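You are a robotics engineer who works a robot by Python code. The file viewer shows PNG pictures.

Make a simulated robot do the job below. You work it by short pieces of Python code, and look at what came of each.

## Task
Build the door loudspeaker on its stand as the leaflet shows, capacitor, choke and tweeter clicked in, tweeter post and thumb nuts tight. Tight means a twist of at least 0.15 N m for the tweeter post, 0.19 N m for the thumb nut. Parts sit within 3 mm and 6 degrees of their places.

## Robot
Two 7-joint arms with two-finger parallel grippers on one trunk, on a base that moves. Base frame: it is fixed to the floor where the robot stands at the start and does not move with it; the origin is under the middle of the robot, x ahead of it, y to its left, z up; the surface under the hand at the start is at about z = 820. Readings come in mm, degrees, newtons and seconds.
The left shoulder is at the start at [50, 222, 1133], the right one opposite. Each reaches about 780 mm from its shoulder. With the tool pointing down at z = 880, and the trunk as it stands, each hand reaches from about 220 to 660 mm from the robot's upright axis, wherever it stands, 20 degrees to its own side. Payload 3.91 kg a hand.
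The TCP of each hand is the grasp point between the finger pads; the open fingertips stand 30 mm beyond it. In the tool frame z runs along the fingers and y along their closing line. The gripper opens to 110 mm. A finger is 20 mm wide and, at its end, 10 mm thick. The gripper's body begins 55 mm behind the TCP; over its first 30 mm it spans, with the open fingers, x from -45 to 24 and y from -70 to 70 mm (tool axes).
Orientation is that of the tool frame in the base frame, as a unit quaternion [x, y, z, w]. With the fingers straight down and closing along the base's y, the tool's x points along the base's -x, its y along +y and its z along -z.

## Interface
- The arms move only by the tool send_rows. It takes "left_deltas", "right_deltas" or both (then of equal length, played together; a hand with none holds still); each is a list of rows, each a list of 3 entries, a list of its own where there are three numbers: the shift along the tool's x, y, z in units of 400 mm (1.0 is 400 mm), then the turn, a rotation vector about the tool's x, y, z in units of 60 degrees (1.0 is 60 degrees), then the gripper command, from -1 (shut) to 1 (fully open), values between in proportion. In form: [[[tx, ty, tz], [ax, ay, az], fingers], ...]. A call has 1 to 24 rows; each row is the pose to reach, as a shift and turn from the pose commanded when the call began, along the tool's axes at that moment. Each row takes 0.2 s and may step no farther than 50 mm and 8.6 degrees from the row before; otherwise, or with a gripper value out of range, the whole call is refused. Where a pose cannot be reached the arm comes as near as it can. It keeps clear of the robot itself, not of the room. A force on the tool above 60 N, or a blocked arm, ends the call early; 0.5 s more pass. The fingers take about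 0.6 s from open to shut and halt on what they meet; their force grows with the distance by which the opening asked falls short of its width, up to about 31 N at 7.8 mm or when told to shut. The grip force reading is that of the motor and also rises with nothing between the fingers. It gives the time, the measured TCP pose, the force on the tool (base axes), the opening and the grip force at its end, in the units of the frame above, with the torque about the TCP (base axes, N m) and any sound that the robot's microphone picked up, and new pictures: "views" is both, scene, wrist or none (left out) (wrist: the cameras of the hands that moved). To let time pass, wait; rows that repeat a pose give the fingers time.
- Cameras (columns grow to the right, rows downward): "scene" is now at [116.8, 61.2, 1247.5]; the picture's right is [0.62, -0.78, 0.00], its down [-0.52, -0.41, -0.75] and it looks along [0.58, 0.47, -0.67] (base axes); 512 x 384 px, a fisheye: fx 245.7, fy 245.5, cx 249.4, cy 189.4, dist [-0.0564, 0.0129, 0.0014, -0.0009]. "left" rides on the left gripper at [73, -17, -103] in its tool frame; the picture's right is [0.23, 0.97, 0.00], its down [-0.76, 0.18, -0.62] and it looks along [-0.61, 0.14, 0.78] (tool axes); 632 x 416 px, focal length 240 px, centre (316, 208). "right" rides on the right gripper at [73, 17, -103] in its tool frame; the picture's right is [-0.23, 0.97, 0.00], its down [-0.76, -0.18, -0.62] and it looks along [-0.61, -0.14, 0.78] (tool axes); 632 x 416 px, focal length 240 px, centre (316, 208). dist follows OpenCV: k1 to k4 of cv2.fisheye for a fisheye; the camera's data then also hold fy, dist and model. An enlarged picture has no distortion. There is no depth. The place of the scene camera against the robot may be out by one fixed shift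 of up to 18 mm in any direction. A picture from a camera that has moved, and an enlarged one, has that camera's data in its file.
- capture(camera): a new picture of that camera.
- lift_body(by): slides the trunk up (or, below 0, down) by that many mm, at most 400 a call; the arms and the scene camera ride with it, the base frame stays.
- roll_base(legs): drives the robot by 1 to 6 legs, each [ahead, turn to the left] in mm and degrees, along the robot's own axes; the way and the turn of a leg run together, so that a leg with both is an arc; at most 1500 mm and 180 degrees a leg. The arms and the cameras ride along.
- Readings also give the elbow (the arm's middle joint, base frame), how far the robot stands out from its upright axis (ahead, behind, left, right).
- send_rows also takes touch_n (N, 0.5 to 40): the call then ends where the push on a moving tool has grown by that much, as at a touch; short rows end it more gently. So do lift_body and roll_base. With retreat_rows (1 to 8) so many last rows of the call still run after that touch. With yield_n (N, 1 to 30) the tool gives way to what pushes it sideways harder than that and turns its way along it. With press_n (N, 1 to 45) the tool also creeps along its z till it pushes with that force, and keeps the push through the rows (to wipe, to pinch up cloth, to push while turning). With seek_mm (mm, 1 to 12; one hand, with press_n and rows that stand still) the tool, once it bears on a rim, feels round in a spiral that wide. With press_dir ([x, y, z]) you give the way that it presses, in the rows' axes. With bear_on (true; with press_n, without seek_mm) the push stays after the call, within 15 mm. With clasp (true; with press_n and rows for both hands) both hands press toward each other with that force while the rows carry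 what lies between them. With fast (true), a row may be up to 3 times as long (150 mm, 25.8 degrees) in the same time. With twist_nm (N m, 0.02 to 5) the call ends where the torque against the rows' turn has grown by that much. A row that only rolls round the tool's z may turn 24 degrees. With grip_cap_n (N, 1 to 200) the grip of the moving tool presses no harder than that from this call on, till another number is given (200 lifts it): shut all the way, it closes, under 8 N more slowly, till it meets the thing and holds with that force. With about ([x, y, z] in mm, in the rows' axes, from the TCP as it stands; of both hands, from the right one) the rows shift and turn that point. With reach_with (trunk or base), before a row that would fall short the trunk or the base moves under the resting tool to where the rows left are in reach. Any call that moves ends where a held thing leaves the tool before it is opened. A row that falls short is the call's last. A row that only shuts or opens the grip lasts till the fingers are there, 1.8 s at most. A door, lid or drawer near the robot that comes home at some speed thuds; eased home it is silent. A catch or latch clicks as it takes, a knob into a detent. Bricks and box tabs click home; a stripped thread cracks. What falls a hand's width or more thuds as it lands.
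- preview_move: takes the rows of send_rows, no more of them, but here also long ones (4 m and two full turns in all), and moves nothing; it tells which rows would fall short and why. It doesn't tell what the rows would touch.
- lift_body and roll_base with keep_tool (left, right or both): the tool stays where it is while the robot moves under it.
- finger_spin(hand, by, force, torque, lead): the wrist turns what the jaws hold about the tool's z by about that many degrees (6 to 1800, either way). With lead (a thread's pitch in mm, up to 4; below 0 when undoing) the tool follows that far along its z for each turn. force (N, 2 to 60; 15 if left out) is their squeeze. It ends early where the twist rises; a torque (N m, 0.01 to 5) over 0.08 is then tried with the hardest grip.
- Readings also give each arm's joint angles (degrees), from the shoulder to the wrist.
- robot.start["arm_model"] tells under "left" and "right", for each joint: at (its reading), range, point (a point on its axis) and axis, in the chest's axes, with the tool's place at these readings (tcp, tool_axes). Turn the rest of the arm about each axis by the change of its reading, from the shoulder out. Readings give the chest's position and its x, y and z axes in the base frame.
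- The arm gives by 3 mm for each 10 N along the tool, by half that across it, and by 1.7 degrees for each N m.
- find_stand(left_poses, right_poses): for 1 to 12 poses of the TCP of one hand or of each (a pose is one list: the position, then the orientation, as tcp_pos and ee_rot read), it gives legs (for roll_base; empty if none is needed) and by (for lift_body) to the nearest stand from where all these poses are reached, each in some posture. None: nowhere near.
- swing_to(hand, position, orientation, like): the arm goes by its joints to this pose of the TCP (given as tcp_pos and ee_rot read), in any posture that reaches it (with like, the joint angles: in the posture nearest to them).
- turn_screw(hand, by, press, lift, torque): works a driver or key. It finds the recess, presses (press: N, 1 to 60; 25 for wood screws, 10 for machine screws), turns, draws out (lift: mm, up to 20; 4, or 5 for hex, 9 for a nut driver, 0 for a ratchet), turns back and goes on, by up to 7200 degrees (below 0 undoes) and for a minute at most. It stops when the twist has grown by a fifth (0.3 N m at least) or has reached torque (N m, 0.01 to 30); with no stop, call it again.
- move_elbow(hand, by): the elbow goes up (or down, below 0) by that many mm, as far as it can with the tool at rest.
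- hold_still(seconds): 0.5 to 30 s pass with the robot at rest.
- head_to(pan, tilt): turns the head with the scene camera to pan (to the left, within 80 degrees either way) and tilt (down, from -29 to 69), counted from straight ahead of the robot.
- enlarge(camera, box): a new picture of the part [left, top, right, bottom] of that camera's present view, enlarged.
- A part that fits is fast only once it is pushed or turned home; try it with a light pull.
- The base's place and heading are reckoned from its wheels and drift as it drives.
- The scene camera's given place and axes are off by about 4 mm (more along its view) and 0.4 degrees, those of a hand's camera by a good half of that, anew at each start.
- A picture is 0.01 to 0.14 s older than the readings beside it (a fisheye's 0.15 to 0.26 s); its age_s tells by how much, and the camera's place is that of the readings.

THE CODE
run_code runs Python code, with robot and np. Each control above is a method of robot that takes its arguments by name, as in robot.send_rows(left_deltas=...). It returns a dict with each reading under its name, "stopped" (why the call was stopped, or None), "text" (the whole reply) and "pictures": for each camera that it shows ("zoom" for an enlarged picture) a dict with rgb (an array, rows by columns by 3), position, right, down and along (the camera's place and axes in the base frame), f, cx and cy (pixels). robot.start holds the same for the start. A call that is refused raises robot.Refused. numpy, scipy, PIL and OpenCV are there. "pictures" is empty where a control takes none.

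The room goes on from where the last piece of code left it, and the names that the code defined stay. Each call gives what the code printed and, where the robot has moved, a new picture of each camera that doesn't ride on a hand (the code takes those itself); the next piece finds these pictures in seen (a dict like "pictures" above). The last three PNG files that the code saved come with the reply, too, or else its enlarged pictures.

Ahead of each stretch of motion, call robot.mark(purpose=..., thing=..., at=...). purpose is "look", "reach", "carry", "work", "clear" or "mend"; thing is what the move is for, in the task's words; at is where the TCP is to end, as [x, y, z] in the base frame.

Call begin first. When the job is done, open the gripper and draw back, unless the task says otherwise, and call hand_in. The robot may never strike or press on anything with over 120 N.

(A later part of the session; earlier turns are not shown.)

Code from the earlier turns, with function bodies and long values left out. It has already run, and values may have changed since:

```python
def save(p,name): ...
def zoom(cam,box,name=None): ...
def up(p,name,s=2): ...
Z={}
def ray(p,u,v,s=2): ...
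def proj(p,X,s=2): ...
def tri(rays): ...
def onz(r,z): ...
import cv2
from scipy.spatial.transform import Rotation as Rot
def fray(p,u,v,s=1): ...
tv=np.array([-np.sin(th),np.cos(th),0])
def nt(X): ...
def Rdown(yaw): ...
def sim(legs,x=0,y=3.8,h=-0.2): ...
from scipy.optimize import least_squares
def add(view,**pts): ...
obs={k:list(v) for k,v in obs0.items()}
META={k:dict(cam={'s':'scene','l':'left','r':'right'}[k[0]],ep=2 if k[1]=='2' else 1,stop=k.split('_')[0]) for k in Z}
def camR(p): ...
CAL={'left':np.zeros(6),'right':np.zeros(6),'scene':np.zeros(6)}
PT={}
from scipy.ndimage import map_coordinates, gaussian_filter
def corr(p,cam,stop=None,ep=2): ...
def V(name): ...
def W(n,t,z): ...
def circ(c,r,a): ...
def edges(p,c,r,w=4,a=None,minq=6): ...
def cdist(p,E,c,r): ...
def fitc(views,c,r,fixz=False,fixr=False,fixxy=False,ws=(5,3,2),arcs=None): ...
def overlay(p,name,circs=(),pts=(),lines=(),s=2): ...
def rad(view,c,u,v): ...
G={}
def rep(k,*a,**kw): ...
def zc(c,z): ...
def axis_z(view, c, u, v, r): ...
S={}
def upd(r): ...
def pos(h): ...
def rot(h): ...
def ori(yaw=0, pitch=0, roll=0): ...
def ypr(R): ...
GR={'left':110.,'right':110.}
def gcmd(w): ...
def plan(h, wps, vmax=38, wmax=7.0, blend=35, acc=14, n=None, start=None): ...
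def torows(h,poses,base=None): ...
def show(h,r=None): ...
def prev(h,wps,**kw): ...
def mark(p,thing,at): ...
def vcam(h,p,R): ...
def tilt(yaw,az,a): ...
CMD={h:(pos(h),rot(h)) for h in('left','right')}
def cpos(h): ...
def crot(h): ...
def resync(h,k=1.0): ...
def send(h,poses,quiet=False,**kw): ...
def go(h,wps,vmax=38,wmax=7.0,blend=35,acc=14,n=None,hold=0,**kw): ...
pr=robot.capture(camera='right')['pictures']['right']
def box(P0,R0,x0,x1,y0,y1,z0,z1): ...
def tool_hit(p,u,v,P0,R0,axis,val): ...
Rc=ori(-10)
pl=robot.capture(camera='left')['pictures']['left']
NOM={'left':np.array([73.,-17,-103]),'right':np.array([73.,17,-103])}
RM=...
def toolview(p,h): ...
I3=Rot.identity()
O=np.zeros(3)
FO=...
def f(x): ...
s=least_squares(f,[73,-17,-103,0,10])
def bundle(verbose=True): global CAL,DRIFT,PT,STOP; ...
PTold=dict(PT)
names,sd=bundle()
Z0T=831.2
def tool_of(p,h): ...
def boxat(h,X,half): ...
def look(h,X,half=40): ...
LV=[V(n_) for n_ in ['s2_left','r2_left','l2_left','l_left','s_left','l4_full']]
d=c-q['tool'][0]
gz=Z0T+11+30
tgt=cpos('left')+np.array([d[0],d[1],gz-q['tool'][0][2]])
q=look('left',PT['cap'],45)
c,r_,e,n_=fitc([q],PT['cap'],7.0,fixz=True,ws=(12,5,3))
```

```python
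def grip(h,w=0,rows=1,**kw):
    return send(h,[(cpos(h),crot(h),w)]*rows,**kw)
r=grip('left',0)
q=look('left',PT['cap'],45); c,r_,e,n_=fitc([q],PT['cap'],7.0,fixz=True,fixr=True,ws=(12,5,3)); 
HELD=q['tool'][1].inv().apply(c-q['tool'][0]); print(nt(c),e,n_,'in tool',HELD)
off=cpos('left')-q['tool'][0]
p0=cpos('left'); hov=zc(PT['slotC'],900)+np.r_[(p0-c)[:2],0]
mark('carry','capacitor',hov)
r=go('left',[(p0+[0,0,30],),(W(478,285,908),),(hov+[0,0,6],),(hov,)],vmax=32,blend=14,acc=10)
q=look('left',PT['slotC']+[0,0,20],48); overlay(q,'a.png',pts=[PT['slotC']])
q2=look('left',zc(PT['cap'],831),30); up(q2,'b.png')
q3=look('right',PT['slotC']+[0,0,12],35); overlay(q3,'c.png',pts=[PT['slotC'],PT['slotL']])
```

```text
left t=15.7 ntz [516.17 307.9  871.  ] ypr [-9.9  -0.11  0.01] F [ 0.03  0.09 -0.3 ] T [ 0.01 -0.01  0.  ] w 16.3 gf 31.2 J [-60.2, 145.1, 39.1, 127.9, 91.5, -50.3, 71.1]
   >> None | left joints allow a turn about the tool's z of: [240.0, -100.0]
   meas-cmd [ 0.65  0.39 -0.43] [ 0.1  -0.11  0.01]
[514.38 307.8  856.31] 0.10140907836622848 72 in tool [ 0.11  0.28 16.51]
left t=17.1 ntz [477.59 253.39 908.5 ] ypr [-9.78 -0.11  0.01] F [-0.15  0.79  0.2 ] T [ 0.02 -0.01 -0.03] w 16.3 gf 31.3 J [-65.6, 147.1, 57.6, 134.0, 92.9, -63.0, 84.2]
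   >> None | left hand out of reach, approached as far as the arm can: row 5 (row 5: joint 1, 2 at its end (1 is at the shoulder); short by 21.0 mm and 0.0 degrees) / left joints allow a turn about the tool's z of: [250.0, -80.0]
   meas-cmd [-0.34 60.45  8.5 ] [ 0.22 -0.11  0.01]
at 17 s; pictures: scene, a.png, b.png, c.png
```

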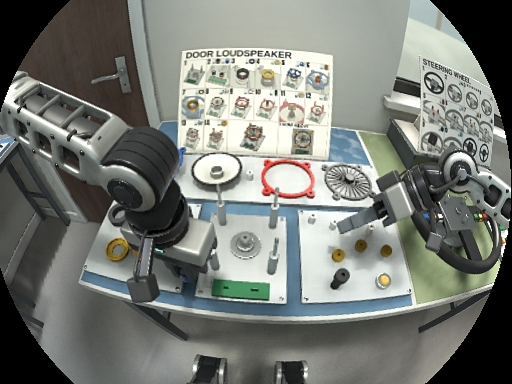

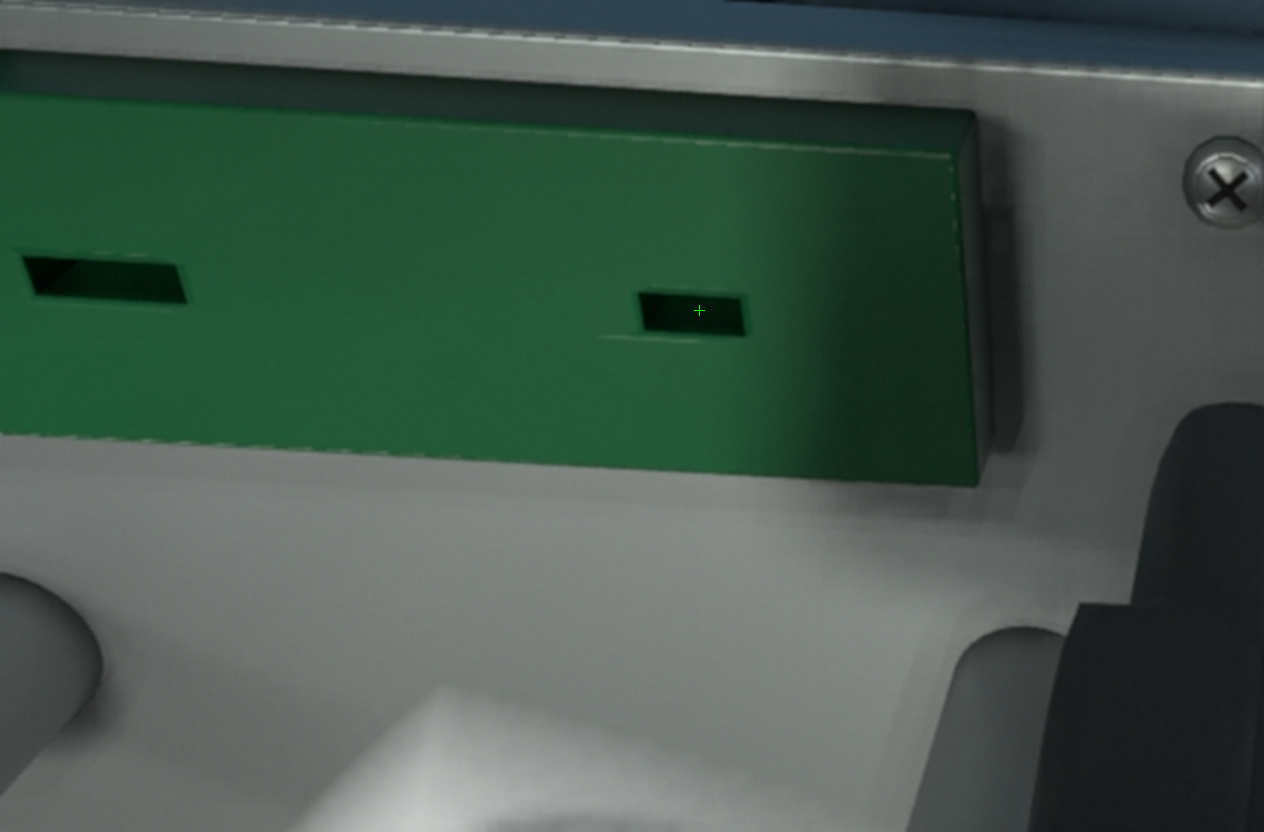

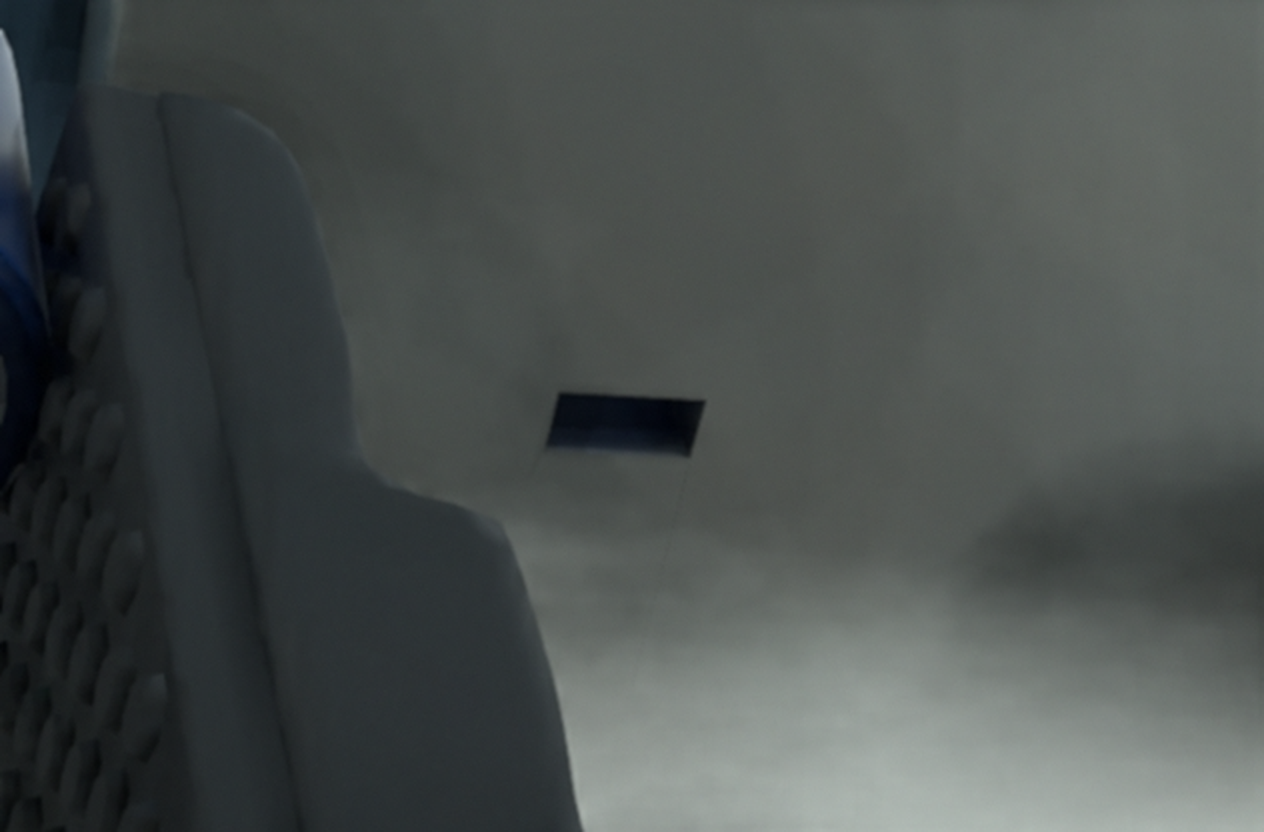

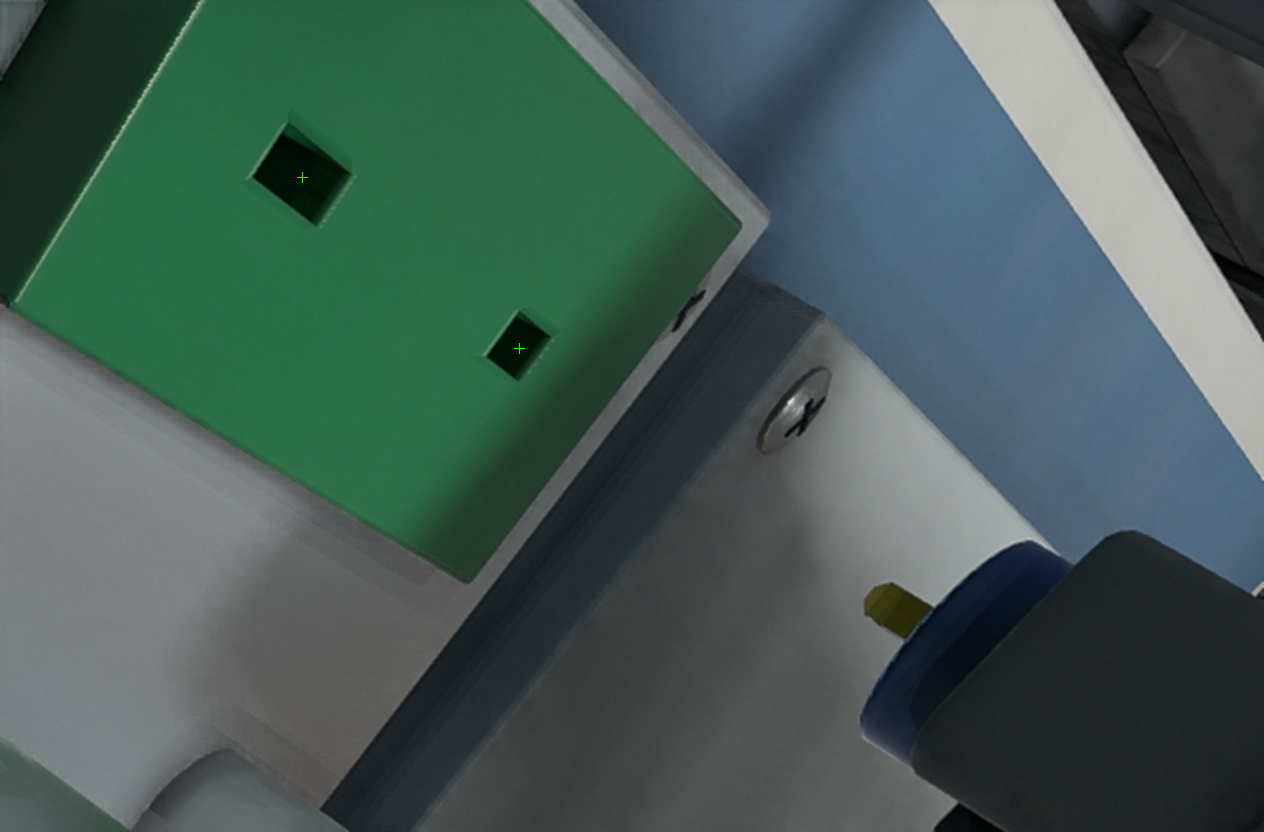

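```python
AM=robot.start['arm_model']
def fk(h,q,pts=False):
    m=AM[h]; R=np.eye(3); t=np.zeros(3); out=[]
    for i in range(7):
        a=np.array(m['axis'][i]); a/=np.linalg.norm(a); p=np.array(m['point'][i]); out.append(R@p+t)
        Ri=Rot.from_rotvec(a*np.radians(q[i]-m['at'][i])).as_matrix()
        t=R@(p-Ri@p)+t; R=R@Ri
    Cx=np.array(S['chest axes']).T; c=np.array(S['chest position'])
    P=Cx@(R@np.array(m['tcp'])+t)+c; Rt=Rot.from_matrix(Cx@R@np.array(m['tool_axes']).T)
    return (P,Rt,[Cx@o+c for o in out]) if pts else (P,Rt)
def ik(h,P,R,q0,ez=None,dz=0):
    def f(q):
        p,r_,o=fk(h,q,True)
        return np.r_[p+[0,0,dz]-P,np.degrees((r_*R.inv()).as_rotvec())*3,(q-q0)*0.002,[] if ez is None else [(o[3][2]+dz-ez)*0.3]]
    s=least_squares(f,np.array(q0,float)); return s.x,np.linalg.norm(s.fun[:6])
q=np.array(S['left_joint angles']); P,R,o=fk('left',q,True); print(nt(P),nt(pos('left')),nt(o[3]),nt(np.array(S['left_elbow'])))
for name,P,R in [('here',pos('left'),rot('left')),('slotC',W(477,193,883),ori(-10)),('slotL',W(477,145,876),ori(10)),('spider',W(523,428,863),ori(0)),('centre',W(570,168,880),ori(0)),('cone',W(760,253,865),ori(0))]:
    print(name); qq=q.copy()
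    for ez in range(1290,1000,-40):
        qq,e=ik('left',P,R,qq,ez); print('  ',ez,qq.round(),round(e,1),nt(fk('left',qq,True)[2][3]).round())
```

```text
[477.37 254.02 908.56] [477.59 253.39 908.5 ] [ 476.61  511.21 1228.96] [ 477.03  513.49 1226.4 ]
here
   1290 [-53. 157.  44. 134. 100. -48.  82.] 0.0 [ 466.  469. 1290.]
   1250 [-61. 150.  53. 134.  95. -58.  84.] 0.0 [ 474.  499. 1250.]
   1210 [-70. 145.  62. 134.  91. -67.  85.] 0.0 [ 478.  520. 1210.]
   1170 [-80. 142.  72. 134.  88. -76.  84.] 0.0 [ 479.  533. 1170.]
   1130 [-90. 140.  82. 134.  85. -84.  84.] 0.0 [ 477.  540. 1130.]
   1090 [-100.  139.   92.  134.   82.  -92.   83.] 0.0 [ 472.  542. 1090.]
   1050 [-111.  141.  103.  134.   78. -101.   81.] 0.0 [ 464.  538. 1050.]
   1010 [-121.  143.  113.  134.   74. -109.   79.] 0.0 [ 454.  527. 1010.]
slotC
   1290 [-55. 174.  46. 127. 103. -40.  90.] 0.0 [ 489.  383. 1290.]
   1250 [-64. 166.  53. 127.  95. -52.  92.] 0.0 [ 505.  419. 1250.]
   1210 [-72. 161.  61. 127.  90. -62.  93.] 0.0 [ 513.  445. 1210.]
   1170 [-81. 157.  68. 127.  86. -71.  92.] 0.0 [ 516.  462. 1170.]
   1130 [-89. 155.  77. 127.  83. -79.  92.] 0.0 [ 514.  474. 1130.]
   1090 [-98. 153.  85. 127.  79. -87.  90.] 0.0 [ 508.  479. 1090.]
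   1050 [-108.  153.   93.  127.   75.  -96.   88.] 0.0 [ 499.  480. 1050.]
   1010 [-117.  154.  102.  127.   70. -104.   86.] 0.0 [ 485.  475. 1010.]
slotL
   1290 [-55. 184.  47. 119. 110. -38. 109.] 0.0 [ 488.  327. 1290.]
   1250 [-64. 177.  55. 119. 100. -50. 114.] 0.0 [ 511.  365. 1250.]
   1210 [-73. 171.  62. 119.  93. -60. 115.] 0.0 [ 524.  391. 1210.]
   1170 [-81. 168.  69. 119.  88. -69. 115.] 0.0 [ 529.  409. 1170.]
   1130 [-89. 165.  76. 119.  84. -78. 115.] 0.0 [ 530.  422. 1130.]
   1090 [-98. 164.  83. 119.  79. -86. 114.] 0.0 [ 525.  429. 1090.]
   1050 [-106.  163.   91.  119.   74.  -94.  112.] 0.0 [ 516.  431. 1050.]
   1010 [-115.  164.   99.  119.   69. -103.  109.] 0.0 [ 502.  427. 1010.]
spider
   1290 [-43. 141.   8. 126. 101. -34.  53.] 0.0 [ 409.  547. 1290.]
   1250 [-47. 129.  17. 126.  93. -47.  56.] 0.0 [ 388.  590. 1250.]
   1210 [-54. 120.  29. 126.  88. -57.  56.] 0.0 [ 371.  617. 1210.]
   1170 [-66. 112.  45. 126.  84. -66.  55.] 0.0 [ 356.  633. 1170.]
   1130 [-87. 108.  70. 126.  80. -75.  54.] 0.0 [ 344.  641. 1130.]
   1090 [-115.  107.  101.  126.   76.  -84.   52.] 0.0 [ 332.  642. 1090.]
   1050 [-139.  110.  128.  126.   72.  -92.   50.] 0.0 [ 323.  636. 1050.]
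   1010 [-154.  117.  146.  126.   68. -100.   47.] 0.0 [ 315.  623. 1010.]
centre
   1290 [-55. 183.  37. 105. 130. -38.  69.] 0.0 [ 489.  336. 1290.]
   1250 [-64. 173.  49. 105. 112. -50.  79.] 0.0 [ 510.  386. 1250.]
   1210 [-73. 167.  59. 105. 102. -60.  83.] 0.0 [ 520.  416. 1210.]
   1170 [-81. 163.  68. 105.  94. -69.  84.] 0.0 [ 524.  435. 1170.]
   1130 [-89. 160.  78. 105.  87. -78.  85.] 0.0 [ 523.  447. 1130.]
   1090 [-98. 159.  87. 105.  81. -87.  84.] 0.0 [ 519.  451. 1090.]
   1050 [-107.  159.   97.  105.   75.  -95.   82.] 0.0 [ 511.  450. 1050.]
   1010 [-116.  161.  107.  105.   68. -104.   79.] 0.0 [ 498.  441. 1010.]
cone
   1290 [-68. 191.   5.  61. 180. -49.  12.] 9.6 [ 515.  304. 1224.]
   1250 [-69. 191.   4.  58. 180. -51.  12.] 5.1 [ 517.  304. 1216.]
   1210 [-71. 192.   4.  55. 180. -54.  12.] 0.3 [ 520.  303. 1208.]
   1170 [-80. 173.  47.  54. 126. -64.  34.] 0.0 [ 532.  388. 1170.]
   1130 [-89. 167.  69.  54. 103. -74.  39.] 0.0 [ 531.  413. 1130.]
   1090 [-98. 165.  90.  54.  85. -83.  40.] 0.0 [ 527.  420. 1090.]
   1050 [-107.  167.  110.   54.   67.  -93.   37.] 0.0 [ 520.  413. 1050.]
   1010 [-117.  173.  134.   54.   45. -102.   31.] 0.0 [ 509.  388. 1010.]
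at 17 s; pictures: none, as the robot has not moved
```

```python
def flip(q): return np.array([q[0]+180,180-q[1],q[2]-180,*q[3:]])
q=np.array(S['left_joint angles'])
for A in [W(478,260,1060),W(478,320,1060),W(478,380,1060)]:
    qa,e=ik('left',A,ori(-10),q); print('A',nt(A),qa.round(),e,nt(fk('left',qa,True)[2][3]).round())
    prev('left',[(A,ori(-10))])
    for B in [W(477,200,1060),W(477,260,1060)]:
        for ez in (1100,1160,1220):
            qb,e=ik('left',B,ori(-10),flip(q),ez)
            T=[fk('left',qa+(qb-qa)*s_) for s_ in np.linspace(0,1,21)]
            Ps=np.array([t[0] for t in T]); u=(B-A)/max(np.linalg.norm(B-A),1)
            dev=[np.linalg.norm(p-(A+u*np.clip((p-A)@u,0,np.linalg.norm(B-A)))) for p in Ps]
            print('   B',nt(B),ez,qb.round(),'dev %.0f zmin %.0f zmax %.0f'%(max(dev),Ps[:,2].min(),Ps[:,2].max()),'mid',nt(Ps[10]).round(),ypr(T[10][1]).round())
```

```text
A [ 478.  260. 1060.] [-50. 140.  75. 129. 121. -81.  72.] 6.42157704158802e-05 [ 422.  541. 1282.]
7 rows
every row is in reach
   B [ 477.  200. 1060.] 1100 [  81.   18.  -56.  124.  101. -121.   95.] dev 201 zmin 1026 zmax 1090 mid [ 492.  445. 1041.] [ 39. -11. -18.]
   B [ 477.  200. 1060.] 1160 [  94.   25.  -68.  124.  107. -107.   92.] dev 190 zmin 1047 zmax 1093 mid [ 502.  430. 1056.] [ 37. -10. -23.]
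   B [ 477.  200. 1060.] 1220 [108.  28. -82. 124. 113. -94.  87.] dev 181 zmin 1060 zmax 1097 mid [ 510.  413. 1069.] [ 34.  -9. -29.]
   B [ 477.  260. 1060.] 1100 [  80.   32.  -52.  130.  106. -120.   89.] dev 196 zmin 1035 zmax 1091 mid [ 477.  449. 1054.] [ 35.  -6. -14.]
   B [ 477.  260. 1060.] 1160 [  95.   38.  -67.  130.  110. -107.   84.] dev 187 zmin 1050 zmax 1093 mid [ 486.  437. 1063.] [ 33.  -5. -18.]
   B [ 477.  260. 1060.] 1220 [112.  42. -85. 130. 115. -94.  79.] dev 180 zmin 1060 zmax 1096 mid [ 493.  422. 1071.] [ 31.  -4. -24.]
A [ 478.  320. 1060.] [-47. 126.  72. 133. 120. -86.  64.] 7.68775943806391e-05 [ 380.  591. 1258.]
7 rows
every row is in reach
   B [ 477.  200. 1060.] 1100 [  81.   18.  -56.  124.  101. -121.   95.] dev 133 zmin 1021 zmax 1073 mid [ 485.  426. 1027.] [ 30. -12. -21.]
   B [ 477.  200. 1060.] 1160 [  94.   25.  -68.  124.  107. -107.   92.] dev 120 zmin 1040 zmax 1075 mid [ 495.  410. 1042.] [ 28. -10. -25.]
   B [ 477.  200. 1060.] 1220 [108.  28. -82. 124. 113. -94.  87.] dev 111 zmin 1057 zmax 1077 mid [ 502.  391. 1057.] [ 25.  -9. -31.]
   B [ 477.  260. 1060.] 1100 [  80.   32.  -52.  130.  106. -120.   89.] dev 128 zmin 1031 zmax 1073 mid [ 470.  434. 1039.] [ 27.  -8. -16.]
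   B [ 477.  260. 1060.] 1160 [  95.   38.  -67.  130.  110. -107.   84.] dev 118 zmin 1045 zmax 1075 mid [ 479.  419. 1049.] [ 25.  -6. -20.]
   B [ 477.  260. 1060.] 1220 [112.  42. -85. 130. 115. -94.  79.] dev 109 zmin 1057 zmax 1077 mid [ 486.  402. 1058.] [ 22.  -5. -25.]
A [ 478.  380. 1060.] [-45. 113.  69. 133. 117. -94.  54.] 0.00010053485076387494 [ 335.  629. 1221.]
8 rows
every row is in reach
   B [ 477.  200. 1060.] 1100 [  81.   18.  -56.  124.  101. -121.   95.] dev 80 zmin 1014 zmax 1062 mid [ 482.  415. 1015.] [ 22. -13. -23.]
   B [ 477.  200. 1060.] 1160 [  94.   25.  -68.  124.  107. -107.   92.] dev 67 zmin 1031 zmax 1063 mid [ 491.  397. 1031.] [ 19. -10. -28.]
   B [ 477.  200. 1060.] 1220 [108.  28. -82. 124. 113. -94.  87.] dev 57 zmin 1045 zmax 1070 mid [ 498.  376. 1047.] [ 16.  -8. -33.]
   B [ 477.  260. 1060.] 1100 [  80.   32.  -52.  130.  106. -120.   89.] dev 76 zmin 1024 zmax 1063 mid [ 467.  425. 1027.] [ 19.  -8. -19.]
   B [ 477.  260. 1060.] 1160 [  95.   38.  -67.  130.  110. -107.   84.] dev 64 zmin 1037 zmax 1063 mid [ 476.  409. 1038.] [ 17.  -6. -22.]
   B [ 477.  260. 1060.] 1220 [112.  42. -85. 130. 115. -94.  79.] dev 54 zmin 1048 zmax 1064 mid [ 483.  389. 1048.] [ 13.  -4. -27.]
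at 17 s; pictures: scene
```

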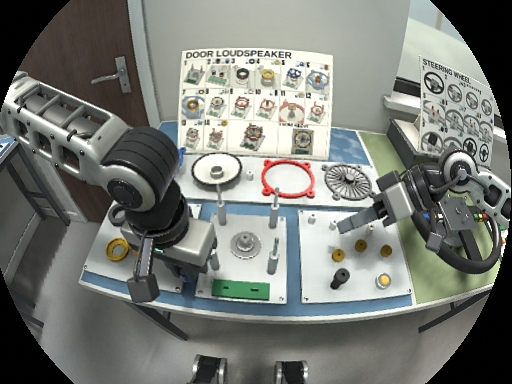

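```python
resync('left')
A=W(476,300,1005); B=W(475,200,1005)
qa,e=ik('left',A,Rc,q); qb,e=ik('left',B,Rc,flip(q),1190); print(qa.round(),qb.round())
Ps=np.array([nt(fk('left',qa+(qb-qa)*s_)[0]) for s_ in np.linspace(0,1,11)]); print(Ps.round())
mark('mend','capacitor (arm posture at its joint ends)',B)
r=go('left',[(A,Rc)])
try:
    r=upd(robot.swing_to(hand='left',position=[float(v) for v in B],orientation=[float(v) for v in Rc.as_quat()],like=[float(v) for v in qb])); show('left',r)
    CMD['left']=(B,Rc); print(nt(pos('left')-B),S['left_elbow'])
except robot.Refused as ex: print('refused',ex)
```

```text
[-52. 131.  66. 136. 111. -77.  70.] [102.  28. -87. 128. 104. -90.  89.]
[[ 476.  300. 1005.]
 [ 495.  363. 1020.]
 [ 498.  408. 1027.]
 [ 496.  428. 1023.]
 [ 498.  420. 1012.]
 [ 504.  388. 1005.]
 [ 508.  339. 1006.]
 [ 505.  284. 1012.]
 [ 493.  236. 1017.]
 [ 479.  206. 1014.]
 [ 475.  200. 1005.]]
left t=18.6 ntz [ 475.5   301.27 1006.2 ] ypr [-10.35   0.11  -0.12] F [ 0.78 -0.8  -0.2 ] T [-0.02  0.02  0.01] w 16.3 gf 30.7 J [-48.0, 132.5, 61.0, 136.6, 112.3, -73.6, 67.9]
   >> None | left joints allow a turn about the tool's z of: [240.0, -110.0]
   meas-cmd [-0.5   1.27  1.2 ] [-0.35  0.11 -0.12]
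refused it found no way there; nothing moved
at 19 s; pictures: scene
```

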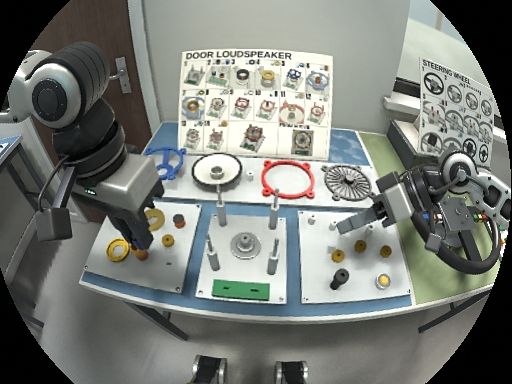

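```python
q=np.array(S['left_joint angles'])
done=False
for Bn in [(477,200,1010),(480,240,1010),(480,280,1010),(490,320,1010),(490,370,1010)]:
    for ez in (1190,1230,1140,1090):
        B=W(*Bn); qb,e=ik('left',B,Rc,flip(q),ez)
        Ps=np.array([nt(fk('left',q+(qb-q)*s_)[0]) for s_ in np.linspace(0,1,11)])
        if Ps[:,2].min()<990 or abs(qb[5])>112: continue
        mark('mend','capacitor (arm posture at its joint ends)',B)
        try:
            r=upd(robot.swing_to(hand='left',position=[float(v) for v in B],orientation=[float(v) for v in Rc.as_quat()],like=[float(v) for v in qb])); show('left',r)
            CMD['left']=(B,Rc); print(Bn,ez,qb.round(),nt(pos('left')-B),S['left_elbow']); done=True; break
        except robot.Refused as ex: print(Bn,ez,qb.round(),'refused',ex)
    if done: break
```

```text
(477, 200, 1010) 1190 [102.  28. -86. 127. 104. -91.  89.] refused it found no way there; nothing moved
(477, 200, 1010) 1230 [111.  28. -95. 127. 108. -83.  86.] refused it found no way there; nothing moved
(477, 200, 1010) 1140 [  91.   26.  -76.  127.   99. -101.   91.] refused it found no way there; nothing moved
(480, 240, 1010) 1190 [103.  37. -88. 131. 105. -91.  84.] refused it found no way there; nothing moved
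(480, 240, 1010) 1230 [114.  37. -98. 131. 108. -83.  81.] refused it found no way there; nothing moved
(480, 240, 1010) 1140 [  91.   35.  -75.  131.  100. -101.   86.] refused it found no way there; nothing moved
(480, 280, 1010) 1190 [105.  46. -90. 134. 105. -91.  77.] refused it found no way there; nothing moved
(480, 280, 1010) 1230 [ 117.   46. -102.  134.  109.  -83.   75.] refused it found no way there; nothing moved
(480, 280, 1010) 1140 [  91.   45.  -74.  134.  102. -101.   80.] refused it found no way there; nothing moved
(480, 280, 1010) 1090 [  77.   41.  -60.  134.   98. -112.   82.] refused it found no way there; nothing moved
(490, 320, 1010) 1190 [108.  55. -94. 134. 105. -91.  68.] refused it found no way there; nothing moved
(490, 320, 1010) 1230 [ 123.   54. -109.  134.  109.  -83.   66.] refused it found no way there; nothing moved
(490, 320, 1010) 1140 [  91.   54.  -74.  134.  102. -101.   71.] refused it found no way there; nothing moved
(490, 320, 1010) 1090 [  75.   50.  -57.  134.   98. -112.   73.] refused it found no way there; nothing moved
(490, 370, 1010) 1190 [ 116.   66. -102.  135.  106.  -91.   57.] refused it found no way there; nothing moved
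(490, 370, 1010) 1230 [ 134.   63. -122.  135.  109.  -83.   55.] refused it found no way there; nothing moved
(490, 370, 1010) 1140 [  91.   66.  -75.  135.  102. -101.   60.] refused it found no way there; nothing moved
(490, 370, 1010) 1090 [  70.   61.  -51.  135.   98. -112.   62.] refused it found no way there; nothing moved
at 19 s; pictures: scene
```

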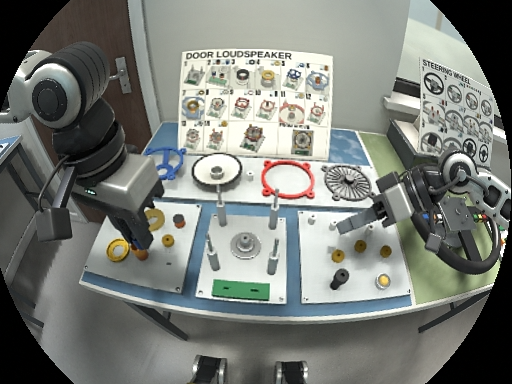

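```python
prev('left',[(W(477,193,960),Rc),(W(477,193,885),Rc)])
print(robot.find_stand(left_poses=[list(map(float,np.r_[W(477,193,885),Rc.as_quat()])),list(map(float,np.r_[W(570,168,885),Rc.as_quat()]))])['text'])
try:
    r=upd(robot.swing_to(hand='left',position=S['left_tcp_pos'],orientation=S['left_ee_rot'],like=S['left_joint angles'])); show('left',r)
except robot.Refused as ex: print('refused',ex)
import inspect
print([m for m in dir(robot) if not m.startswith('_')])
```

```text
8 rows
left hand would fall short: row 4, 5, 6, 7, 8 (row 4: joint 1, 2 at its end (1 is at the shoulder); short by 22.0 mm and 0.0 degrees; another posture of the arm reaches the last pose; with reach_with the robot looks for a place from which the rows are in reach)
legs: []
by: 0.0
left t=19.4 ntz [ 475.8   300.64 1006.7 ] ypr [-10.35   0.11  -0.01] F [-0.51 -0.25 -0.3 ] T [-0.01  0.01  0.03] w 16.3 gf 30.5 J [-45.1, 133.7, 58.0, 136.5, 113.5, -71.5, 67.0]
['Refused', 'start']
at 19 s; pictures: scene
```

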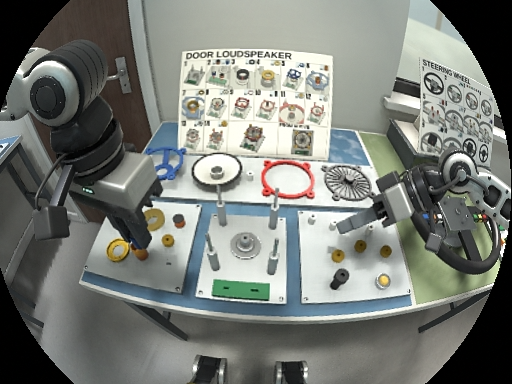

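```python
q=np.array(S['left_joint angles'])
def midq(j1,j2,n_,z_):
    def f(x):
        qq=np.r_[j1,j2,x]; p,r_=fk('left',qq); p=nt(p)
        return np.r_[p[0]-n_,p[2]-z_,np.degrees((r_*Rc.inv()).as_rotvec())*3]
    s=least_squares(f,[0,130,105,-90,40]); return np.r_[j1,j2,s.x]
for j1,j2,n_ in[(30,90,450),(30,90,480),(30,80,480),(50,80,480),(10,95,480)]:
    qm=midq(j1,j2,n_,1005); P,R=fk('left',qm); print(qm.round(),nt(P).round())
    qb,e=ik('left',W(475,200,1005),Rc,flip(q),1190)
    for a,b in((q,qm),(qm,qb)):
        T=[fk('left',a+(b-a)*s_) for s_ in np.linspace(0,1,7)]
        print('    ',[nt(t[0]).round().astype(int).tolist() for t in T],max(np.degrees((t[1]*Rc.inv()).magnitude()) for t in T).round())
```

```text
[  30.   90.  -14.  139.  102. -101.   40.] [ 450.  457. 1005.]
     [[475, 302, 1006], [486, 362, 1020], [483, 411, 1030], [472, 445, 1031], [460, 462, 1025], [453, 465, 1015], [450, 457, 1005]] 13.0
     [[450, 457, 1005], [468, 413, 997], [483, 360, 998], [490, 307, 1004], [487, 258, 1010], [480, 221, 1011], [475, 200, 1005]] 19.0
[  30.   90.  -16.  130.   99. -101.   31.] [ 480.  491. 1005.]
     [[475, 302, 1006], [495, 365, 1023], [498, 420, 1035], [492, 461, 1038], [483, 486, 1031], [479, 495, 1018], [480, 491, 1005]] 14.0
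     [[480, 491, 1005], [497, 438, 993], [509, 377, 993], [512, 316, 1000], [503, 261, 1009], [488, 221, 1011], [475, 200, 1005]] 19.0
[  30.   80.  -11.  132.   96. -110.   36.] [ 480.  474. 1005.]
     [[475, 302, 1006], [494, 370, 1025], [495, 425, 1037], [486, 464, 1038], [477, 485, 1029], [475, 487, 1016], [480, 474, 1005]] 16.0
     [[480, 474, 1005], [497, 420, 997], [508, 361, 1000], [508, 303, 1008], [499, 254, 1014], [485, 218, 1013], [475, 200, 1005]] 16.0
[  50.   80.  -32.  134.   98. -108.   41.] [ 480.  454. 1005.]
     [[475, 302, 1006], [493, 377, 1026], [489, 436, 1038], [478, 471, 1036], [470, 482, 1024], [471, 474, 1011], [480, 454, 1005]] 19.0
     [[480, 454, 1005], [496, 403, 1001], [504, 351, 1004], [504, 301, 1009], [497, 257, 1012], [486, 223, 1011], [475, 200, 1005]] 12.0
[ 10.  95.   2. 131. 102. -96.  30.] [ 480.  489. 1005.]
     [[475, 302, 1006], [493, 353, 1018], [499, 399, 1027], [497, 437, 1030], [491, 465, 1027], [484, 483, 1018], [480, 489, 1005]] 9.0
     [[480, 489, 1005], [491, 448, 988], [504, 388, 985], [510, 321, 994], [502, 261, 1006], [486, 218, 1011], [475, 200, 1005]] 25.0
at 19 s; pictures: none, as the robot has not moved
```

```python
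done=False
for j1,j2,n_ in[(50,80,480),(30,80,480),(30,88,480),(50,80,520),(30,80,520),(10,88,480)]:
    qm=midq(j1,j2,n_,1005); P,R=fk('left',qm)
    mark('mend','capacitor (arm posture at its joint ends)',P)
    try:
        r=upd(robot.swing_to(hand='left',position=[float(v) for v in P],orientation=[float(v) for v in Rc.as_quat()],like=[float(v) for v in qm])); show('left',r)
        CMD['left']=(P,Rc); print(qm.round(),nt(pos('left')-P),S['left_elbow']); done=True; break
    except robot.Refused as ex: print(qm.round(),'refused',ex)
prev('left',[(W(477,193,930),Rc),(W(477,193,885),Rc)])
```

```text
left t=23.2 ntz [ 480.13  453.07 1005.3 ] ypr [-10.01  -0.1    0.12] F [0.07 0.19 0.1 ] T [-0.04 -0.01  0.  ] w 16.3 gf 30.6 J [46.7, 79.8, -29.4, 134.0, 97.3, -107.8, 41.1]
[  50.   80.  -32.  134.   98. -108.   41.] [ 0.13 -0.72  0.3 ] [62.5, 717.3, 1105.1]
11 rows
every row is in reach
at 23 s; pictures: scene
```

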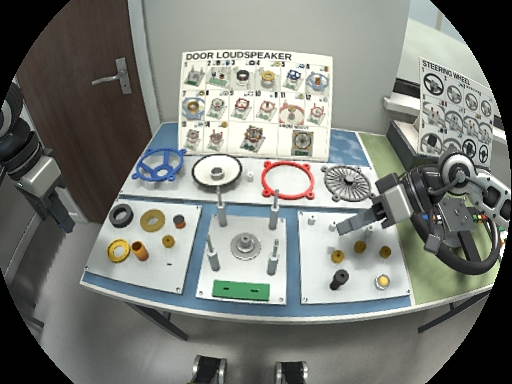

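```python
def go(h,wps,vmax=38,wmax=7.0,blend=35,acc=14,n=None,hold=0,**kw):
    ps_=plan(h,wps,vmax,wmax,blend,acc,n,start=CMD[h])
    t=robot.preview_move(**{h+'_deltas':torows(h,ps_,CMD[h])})['text']
    if 'every row is in reach' not in t: raise RuntimeError(t)
    return send(h,ps_+[ps_[-1]]*hold,**kw)
hov=zc(PT['slotC'],898)-np.r_[Rc.apply(HELD)[:2],0]
mark('carry','capacitor',hov)
r=go('left',[(hov+W(0,8,45),Rc),(hov,Rc)],blend=45)
qL=look('left',PT['slotC']+[0,0,22],52); 
c,r_,e,n_=fitc([qL],qL['tool'][0]+qL['tool'][1].apply(HELD),7.0,fixz=True,fixr=True,ws=(12,5,3)); print('cap top',nt(c),e,n_,'in tool',qL['tool'][1].inv().apply(c-qL['tool'][0]),ypr(qL['tool'][1]))
overlay(qL,'a.png',[(c,7.0),(c-[0,0,25],9)],pts=[PT['slotC']])
qR=look('right',PT['slotC']+[0,0,8],35); overlay(qR,'b.png',[(c-[0,0,25],9)],pts=[PT['slotC'],PT['slotL']],lines=[[c-[0,0,25],c-[0,0,42]]])
qS=look('scene',PT['slotC']+[0,0,10],21); overlay(qS,'c.png',[(c-[0,0,25],9)],pts=[PT['slotC'],PT['slotL']])
```

```text
left t=25.9 ntz [476.27 193.04 897.6 ] ypr [-10.13  -0.13  -0.22] F [-0.25 -0.12  0.4 ] T [ 0.03 -0.    0.03] w 16.3 gf 31.0 J [75.2, 26.7, -85.8, 127.3, 77.9, -95.7, 89.1]
   >> None | left joints allow a turn about the tool's z of: [260.0, -90.0]
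   meas-cmd [-0.58  0.09 -0.4 ] [-0.13 -0.13 -0.22]
cap top [477.26 193.48 881.09] 0.1287995799009014 69 in tool [ 0.09  0.28 16.51] [-9.89 -0.01 -0.3 ]
at 26 s; pictures: scene, a.png, b.png, c.png
```

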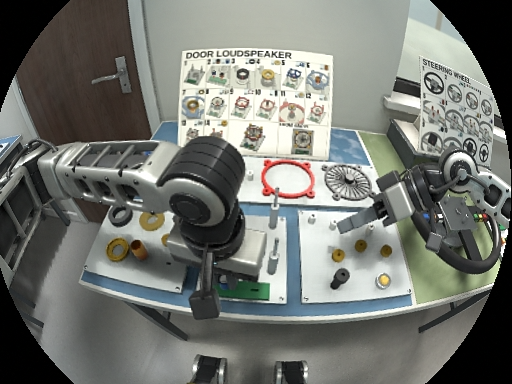

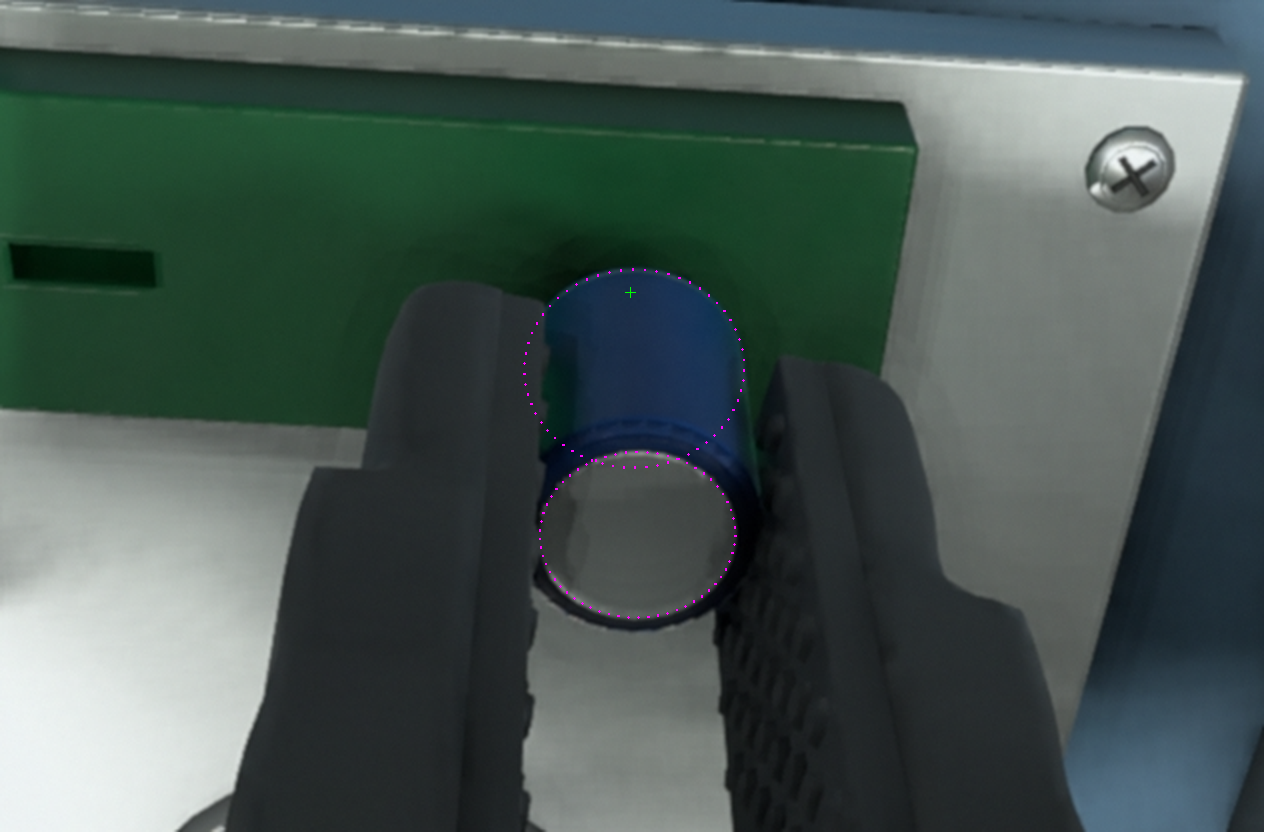

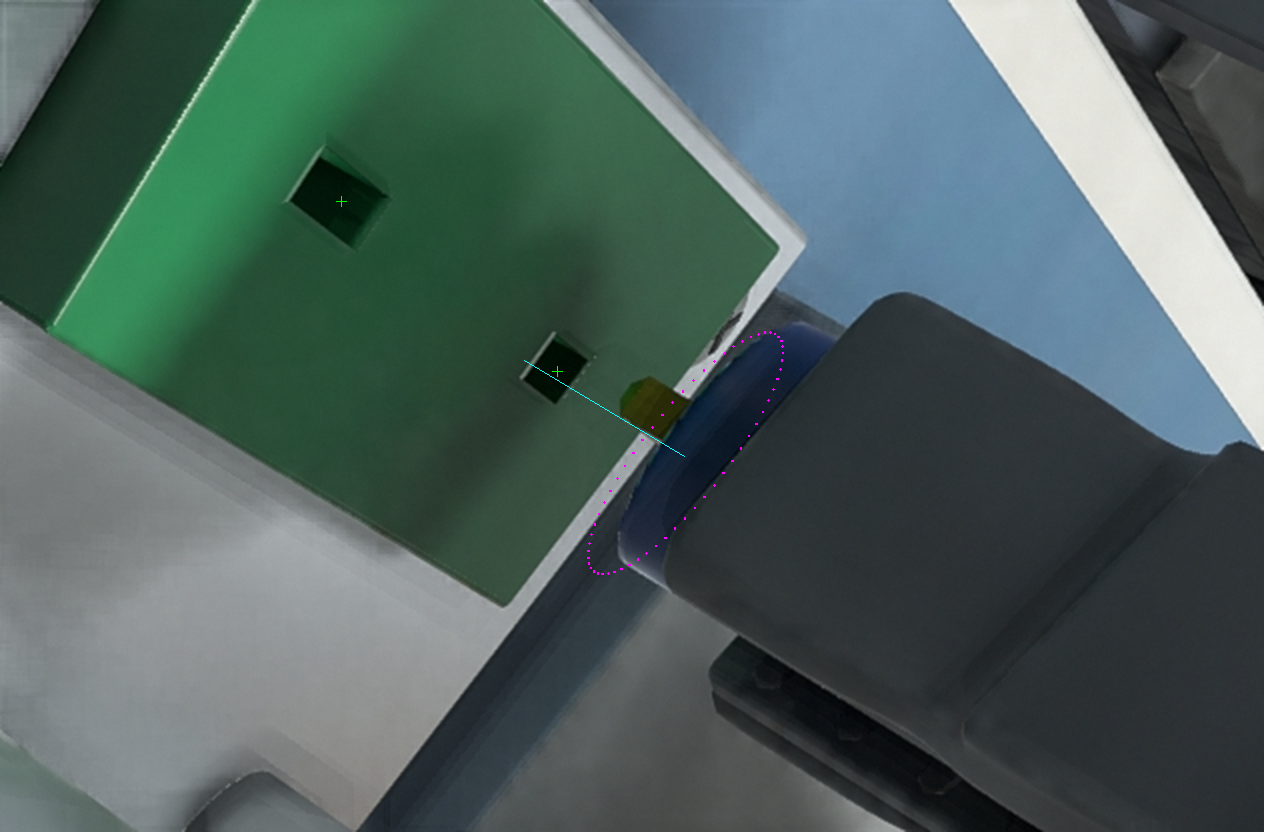

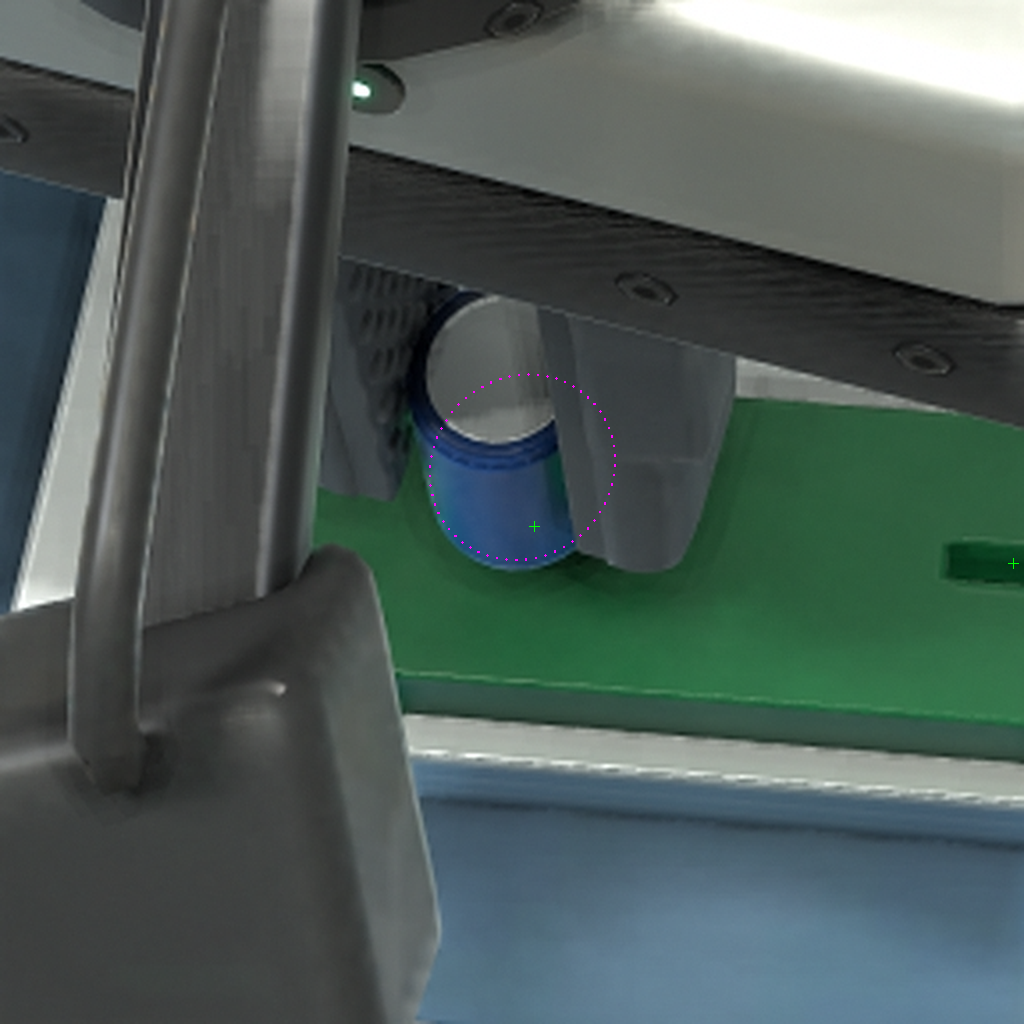

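```python
C0=np.mean([PT[k] for k in['tipFL','tipFR','tipBL','tipBR','shFL','shFR','shBL','shBR']],0); C0[2]=0
dv=(PT['tipBL']+PT['tipBR']-PT['tipFL']-PT['tipFR'])+(PT['scrBL']+PT['scrBR']-PT['scrFL']-PT['scrFR'])
print('stand',nt(C0),np.degrees(np.arctan2(dv[1],dv[0])))
def ST(a,b,z): return C0+W(a,b,z)
def adj(q,e):
    R0=camR(q); R1=Rot.from_rotvec(np.radians(e[3:])).as_matrix()@R0
    o=dict(q); o.update(position=q['position']+e[:3],right=R1[:,0],down=R1[:,1],along=R1[:,2])
    if 'tool' in q:
        Re=Rot.from_rotvec(np.radians(e[3:])); o['tool']=(o['position']+Re.apply(q['tool'][0]-q['position']),Re*q['tool'][1])
    return o
def seg(A,B,step=1.5,trim=0.8):
    A=np.array(A);B=np.array(B);L=np.linalg.norm(B-A);T=(B-A)/L; s=np.linspace(trim,L-trim,max(3,int(L/step)))
    return A+s[:,None]*T,np.tile(T,(len(s),1))
def ring(c,r,n=36,a0=0,a1=360):
    a=np.linspace(a0,a1,n,endpoint=False); return circ(c,r,a),circ([0,0,0],1,a+90)
def cyl(q,c,r,z0,z1,step=1.5):   # the two outlines of an upright cylinder
    d=(q['position']-c)[:2]; D=np.linalg.norm(d); a=np.arctan2(d[1],d[0]); b=np.arccos(r/D); o=[]
    for s_ in(1,-1):
        p=c[:2]+r*np.array([np.cos(a+s_*b),np.sin(a+s_*b)]); o.append(seg([*p,z0],[*p,z1],step,0))
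    return o
def cat(fs): return np.vstack([f[0] for f in fs]),np.vstack([f[1] for f in fs])
def find(q,X,T,wmm,minq=5,near=0.0):
    if '_g' not in q: q['_g']=gaussian_filter(np.asarray(q['rgb'],float),(1.0,1.0,0))
    img=q['_g']; P=proj(q,X,1); D=proj(q,X+0.1*T,1)-P; D/=np.linalg.norm(D,axis=1)[:,None]+1e-9; N=np.stack([D[:,1],-D[:,0]],1)
    dep=(X-q['position'])@q['along']; sc=q['f']/np.median(dep); w=max(2.5,wmm*sc)
    s=np.arange(-w-.5,w+.51,.25); I=0
    for k in(-1.5,0,1.5):
        Q=P[:,None]+s[None,:,None]*N[:,None]+k*D[:,None]
        I=I+np.stack([map_coordinates(img[...,j],[Q[...,1],Q[...,0]],order=1,mode='nearest') for j in range(3)],-1)/3
    Gd=gaussian_filter(np.linalg.norm(I[:,4:]-I[:,:-4],axis=-1),(0,2)); s2=s[2:-2]
    j=(Gd*(1-near*(s2/w)**2)).argmax(1); H,Wd=img.shape[:2]
    ok=(j>0)&(j<len(s2)-1)&(Gd[np.arange(len(j)),j]>minq)&(P[:,0]>4)&(P[:,1]>4)&(P[:,0]<Wd-5)&(P[:,1]<H-5)&(dep>20)
    return ok,P+s2[j][:,None]*N,N,q['f']/dep
def pnp(q,pts,sp=1.0,sr=0.1,spx=1.5):
    X=np.array([p[0] for p in pts]); U=np.array([p[1:] for p in pts],float)
    s=least_squares(lambda e:np.r_[((proj(adj(q,e),X)-U)/spx).ravel(),e[:3]/sp,e[3:]/sr],np.zeros(6))
    print('pnp',nt(s.x[:3]),s.x[3:],'res',(proj(adj(q,s.x),X)-U).round(1).tolist()); return adj(q,s.x)
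qL2=pnp(qL,[(PT['slotL'],84,265),(PT['scrFL'],1133,175)])
qR2=pnp(qR,[(PT['slotL'],338,197),(PT['slotC'],557,368)],sp=0.3,sr=0.05)
print('pcb corner',nt(onz(ray(qL2,917,150),842.3)),nt(onz(ray(qR2,779,248),842.3)),nt(onz(ray(qR2,506,604),842.3)))
cL=qL2['tool'][0]+qL2['tool'][1].apply([0.09,0.28,16.51]); print('cap top by left cam',nt(cL))
def on_t(r,t): o,d=r; return o+d*(t-o@tv)/(d@tv)
print('tab tip',nt(on_t(ray(qR2,628,393),193.5)),'tab root',nt(on_t(ray(qR2,676,421),193.5)),'cap bottom corners',nt(on_t(ray(qR2,620,558),193.5)),nt(on_t(ray(qR2,812,324),193.5)))
```

```text
stand [569.55 168.14   0.  ] 19.22979070784743
pnp [-0.63 -0.38  0.24] [-0.05  0.    0.07] res [[-0.1, 0.9], [0.1, -1.0]]
pnp [0.04 0.12 0.15] [ 0.02  0.   -0.02] res [[1.4, 0.2], [-1.3, 0.0]]
pcb corner [461.92 215.74 842.3 ] [462.18 215.33 842.3 ] [491.44 215.14 842.3 ]
cap top by left cam [476.58 193.11 881.3 ]
tab tip [475.81 193.5  848.88] tab root [475.78 193.5  853.85] cap bottom corners [484.8  193.5  857.43] [466.82 193.5  858.06]
at 26 s; pictures: none, as the robot has not moved
```

```python
def line(h,d,steps,w=None,pre=None):
    p0,R0=CMD[h]; w=GR[h] if w is None else w; out=[]; d=np.array(d,float)
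    pre=np.zeros(3) if pre is None else np.array(pre,float)
    for i,s_ in enumerate(steps): out.append((p0+pre*min(1,(i+1)/2)+d*s_,R0,w))
    return out
DN=np.array([0,0,-1.])
mark('carry','capacitor',cpos('left')+W(.95,.1,-15.4))
r=send('left',line('left',DN,[1.5,3.5,5,6.5,8,9.5,11,12.5,14,15.4,16.4],pre=W(.95,.1,0)),touch_n=5)
qR=look('right',PT['slotC']+[0,0,8],35); overlay(qR,'b.png',[(PT['slotC'],9)],pts=[PT['slotC'],PT['slotL']])
```

```text
left t=28.2 ntz [478.04 192.95 887.3 ] ypr [-10.13  -0.13  -0.22] F [ 0.06 -0.44 -0.3 ] T [0.03 0.01 0.02] w 16.3 gf 30.6 J [74.1, 26.9, -86.9, 126.8, 76.1, -94.9, 88.5]
   >> stopped in row 9 (left hand): the force on the tool changed by as much as was asked; the commanded pose now lies on the row's line, as far along as the tool got | left joints allow a turn about the tool's z of: [260.0, -90.0] / stopped in row 9 (left hand): the force on the tool changed by as much as was asked; the commanded pose now lies on the row's line, as far along as the tool got
   meas-cmd [ 0.24 -0.1   5.7 ] [-0.13 -0.13 -0.22]
at 28 s; pictures: scene, b.png
```

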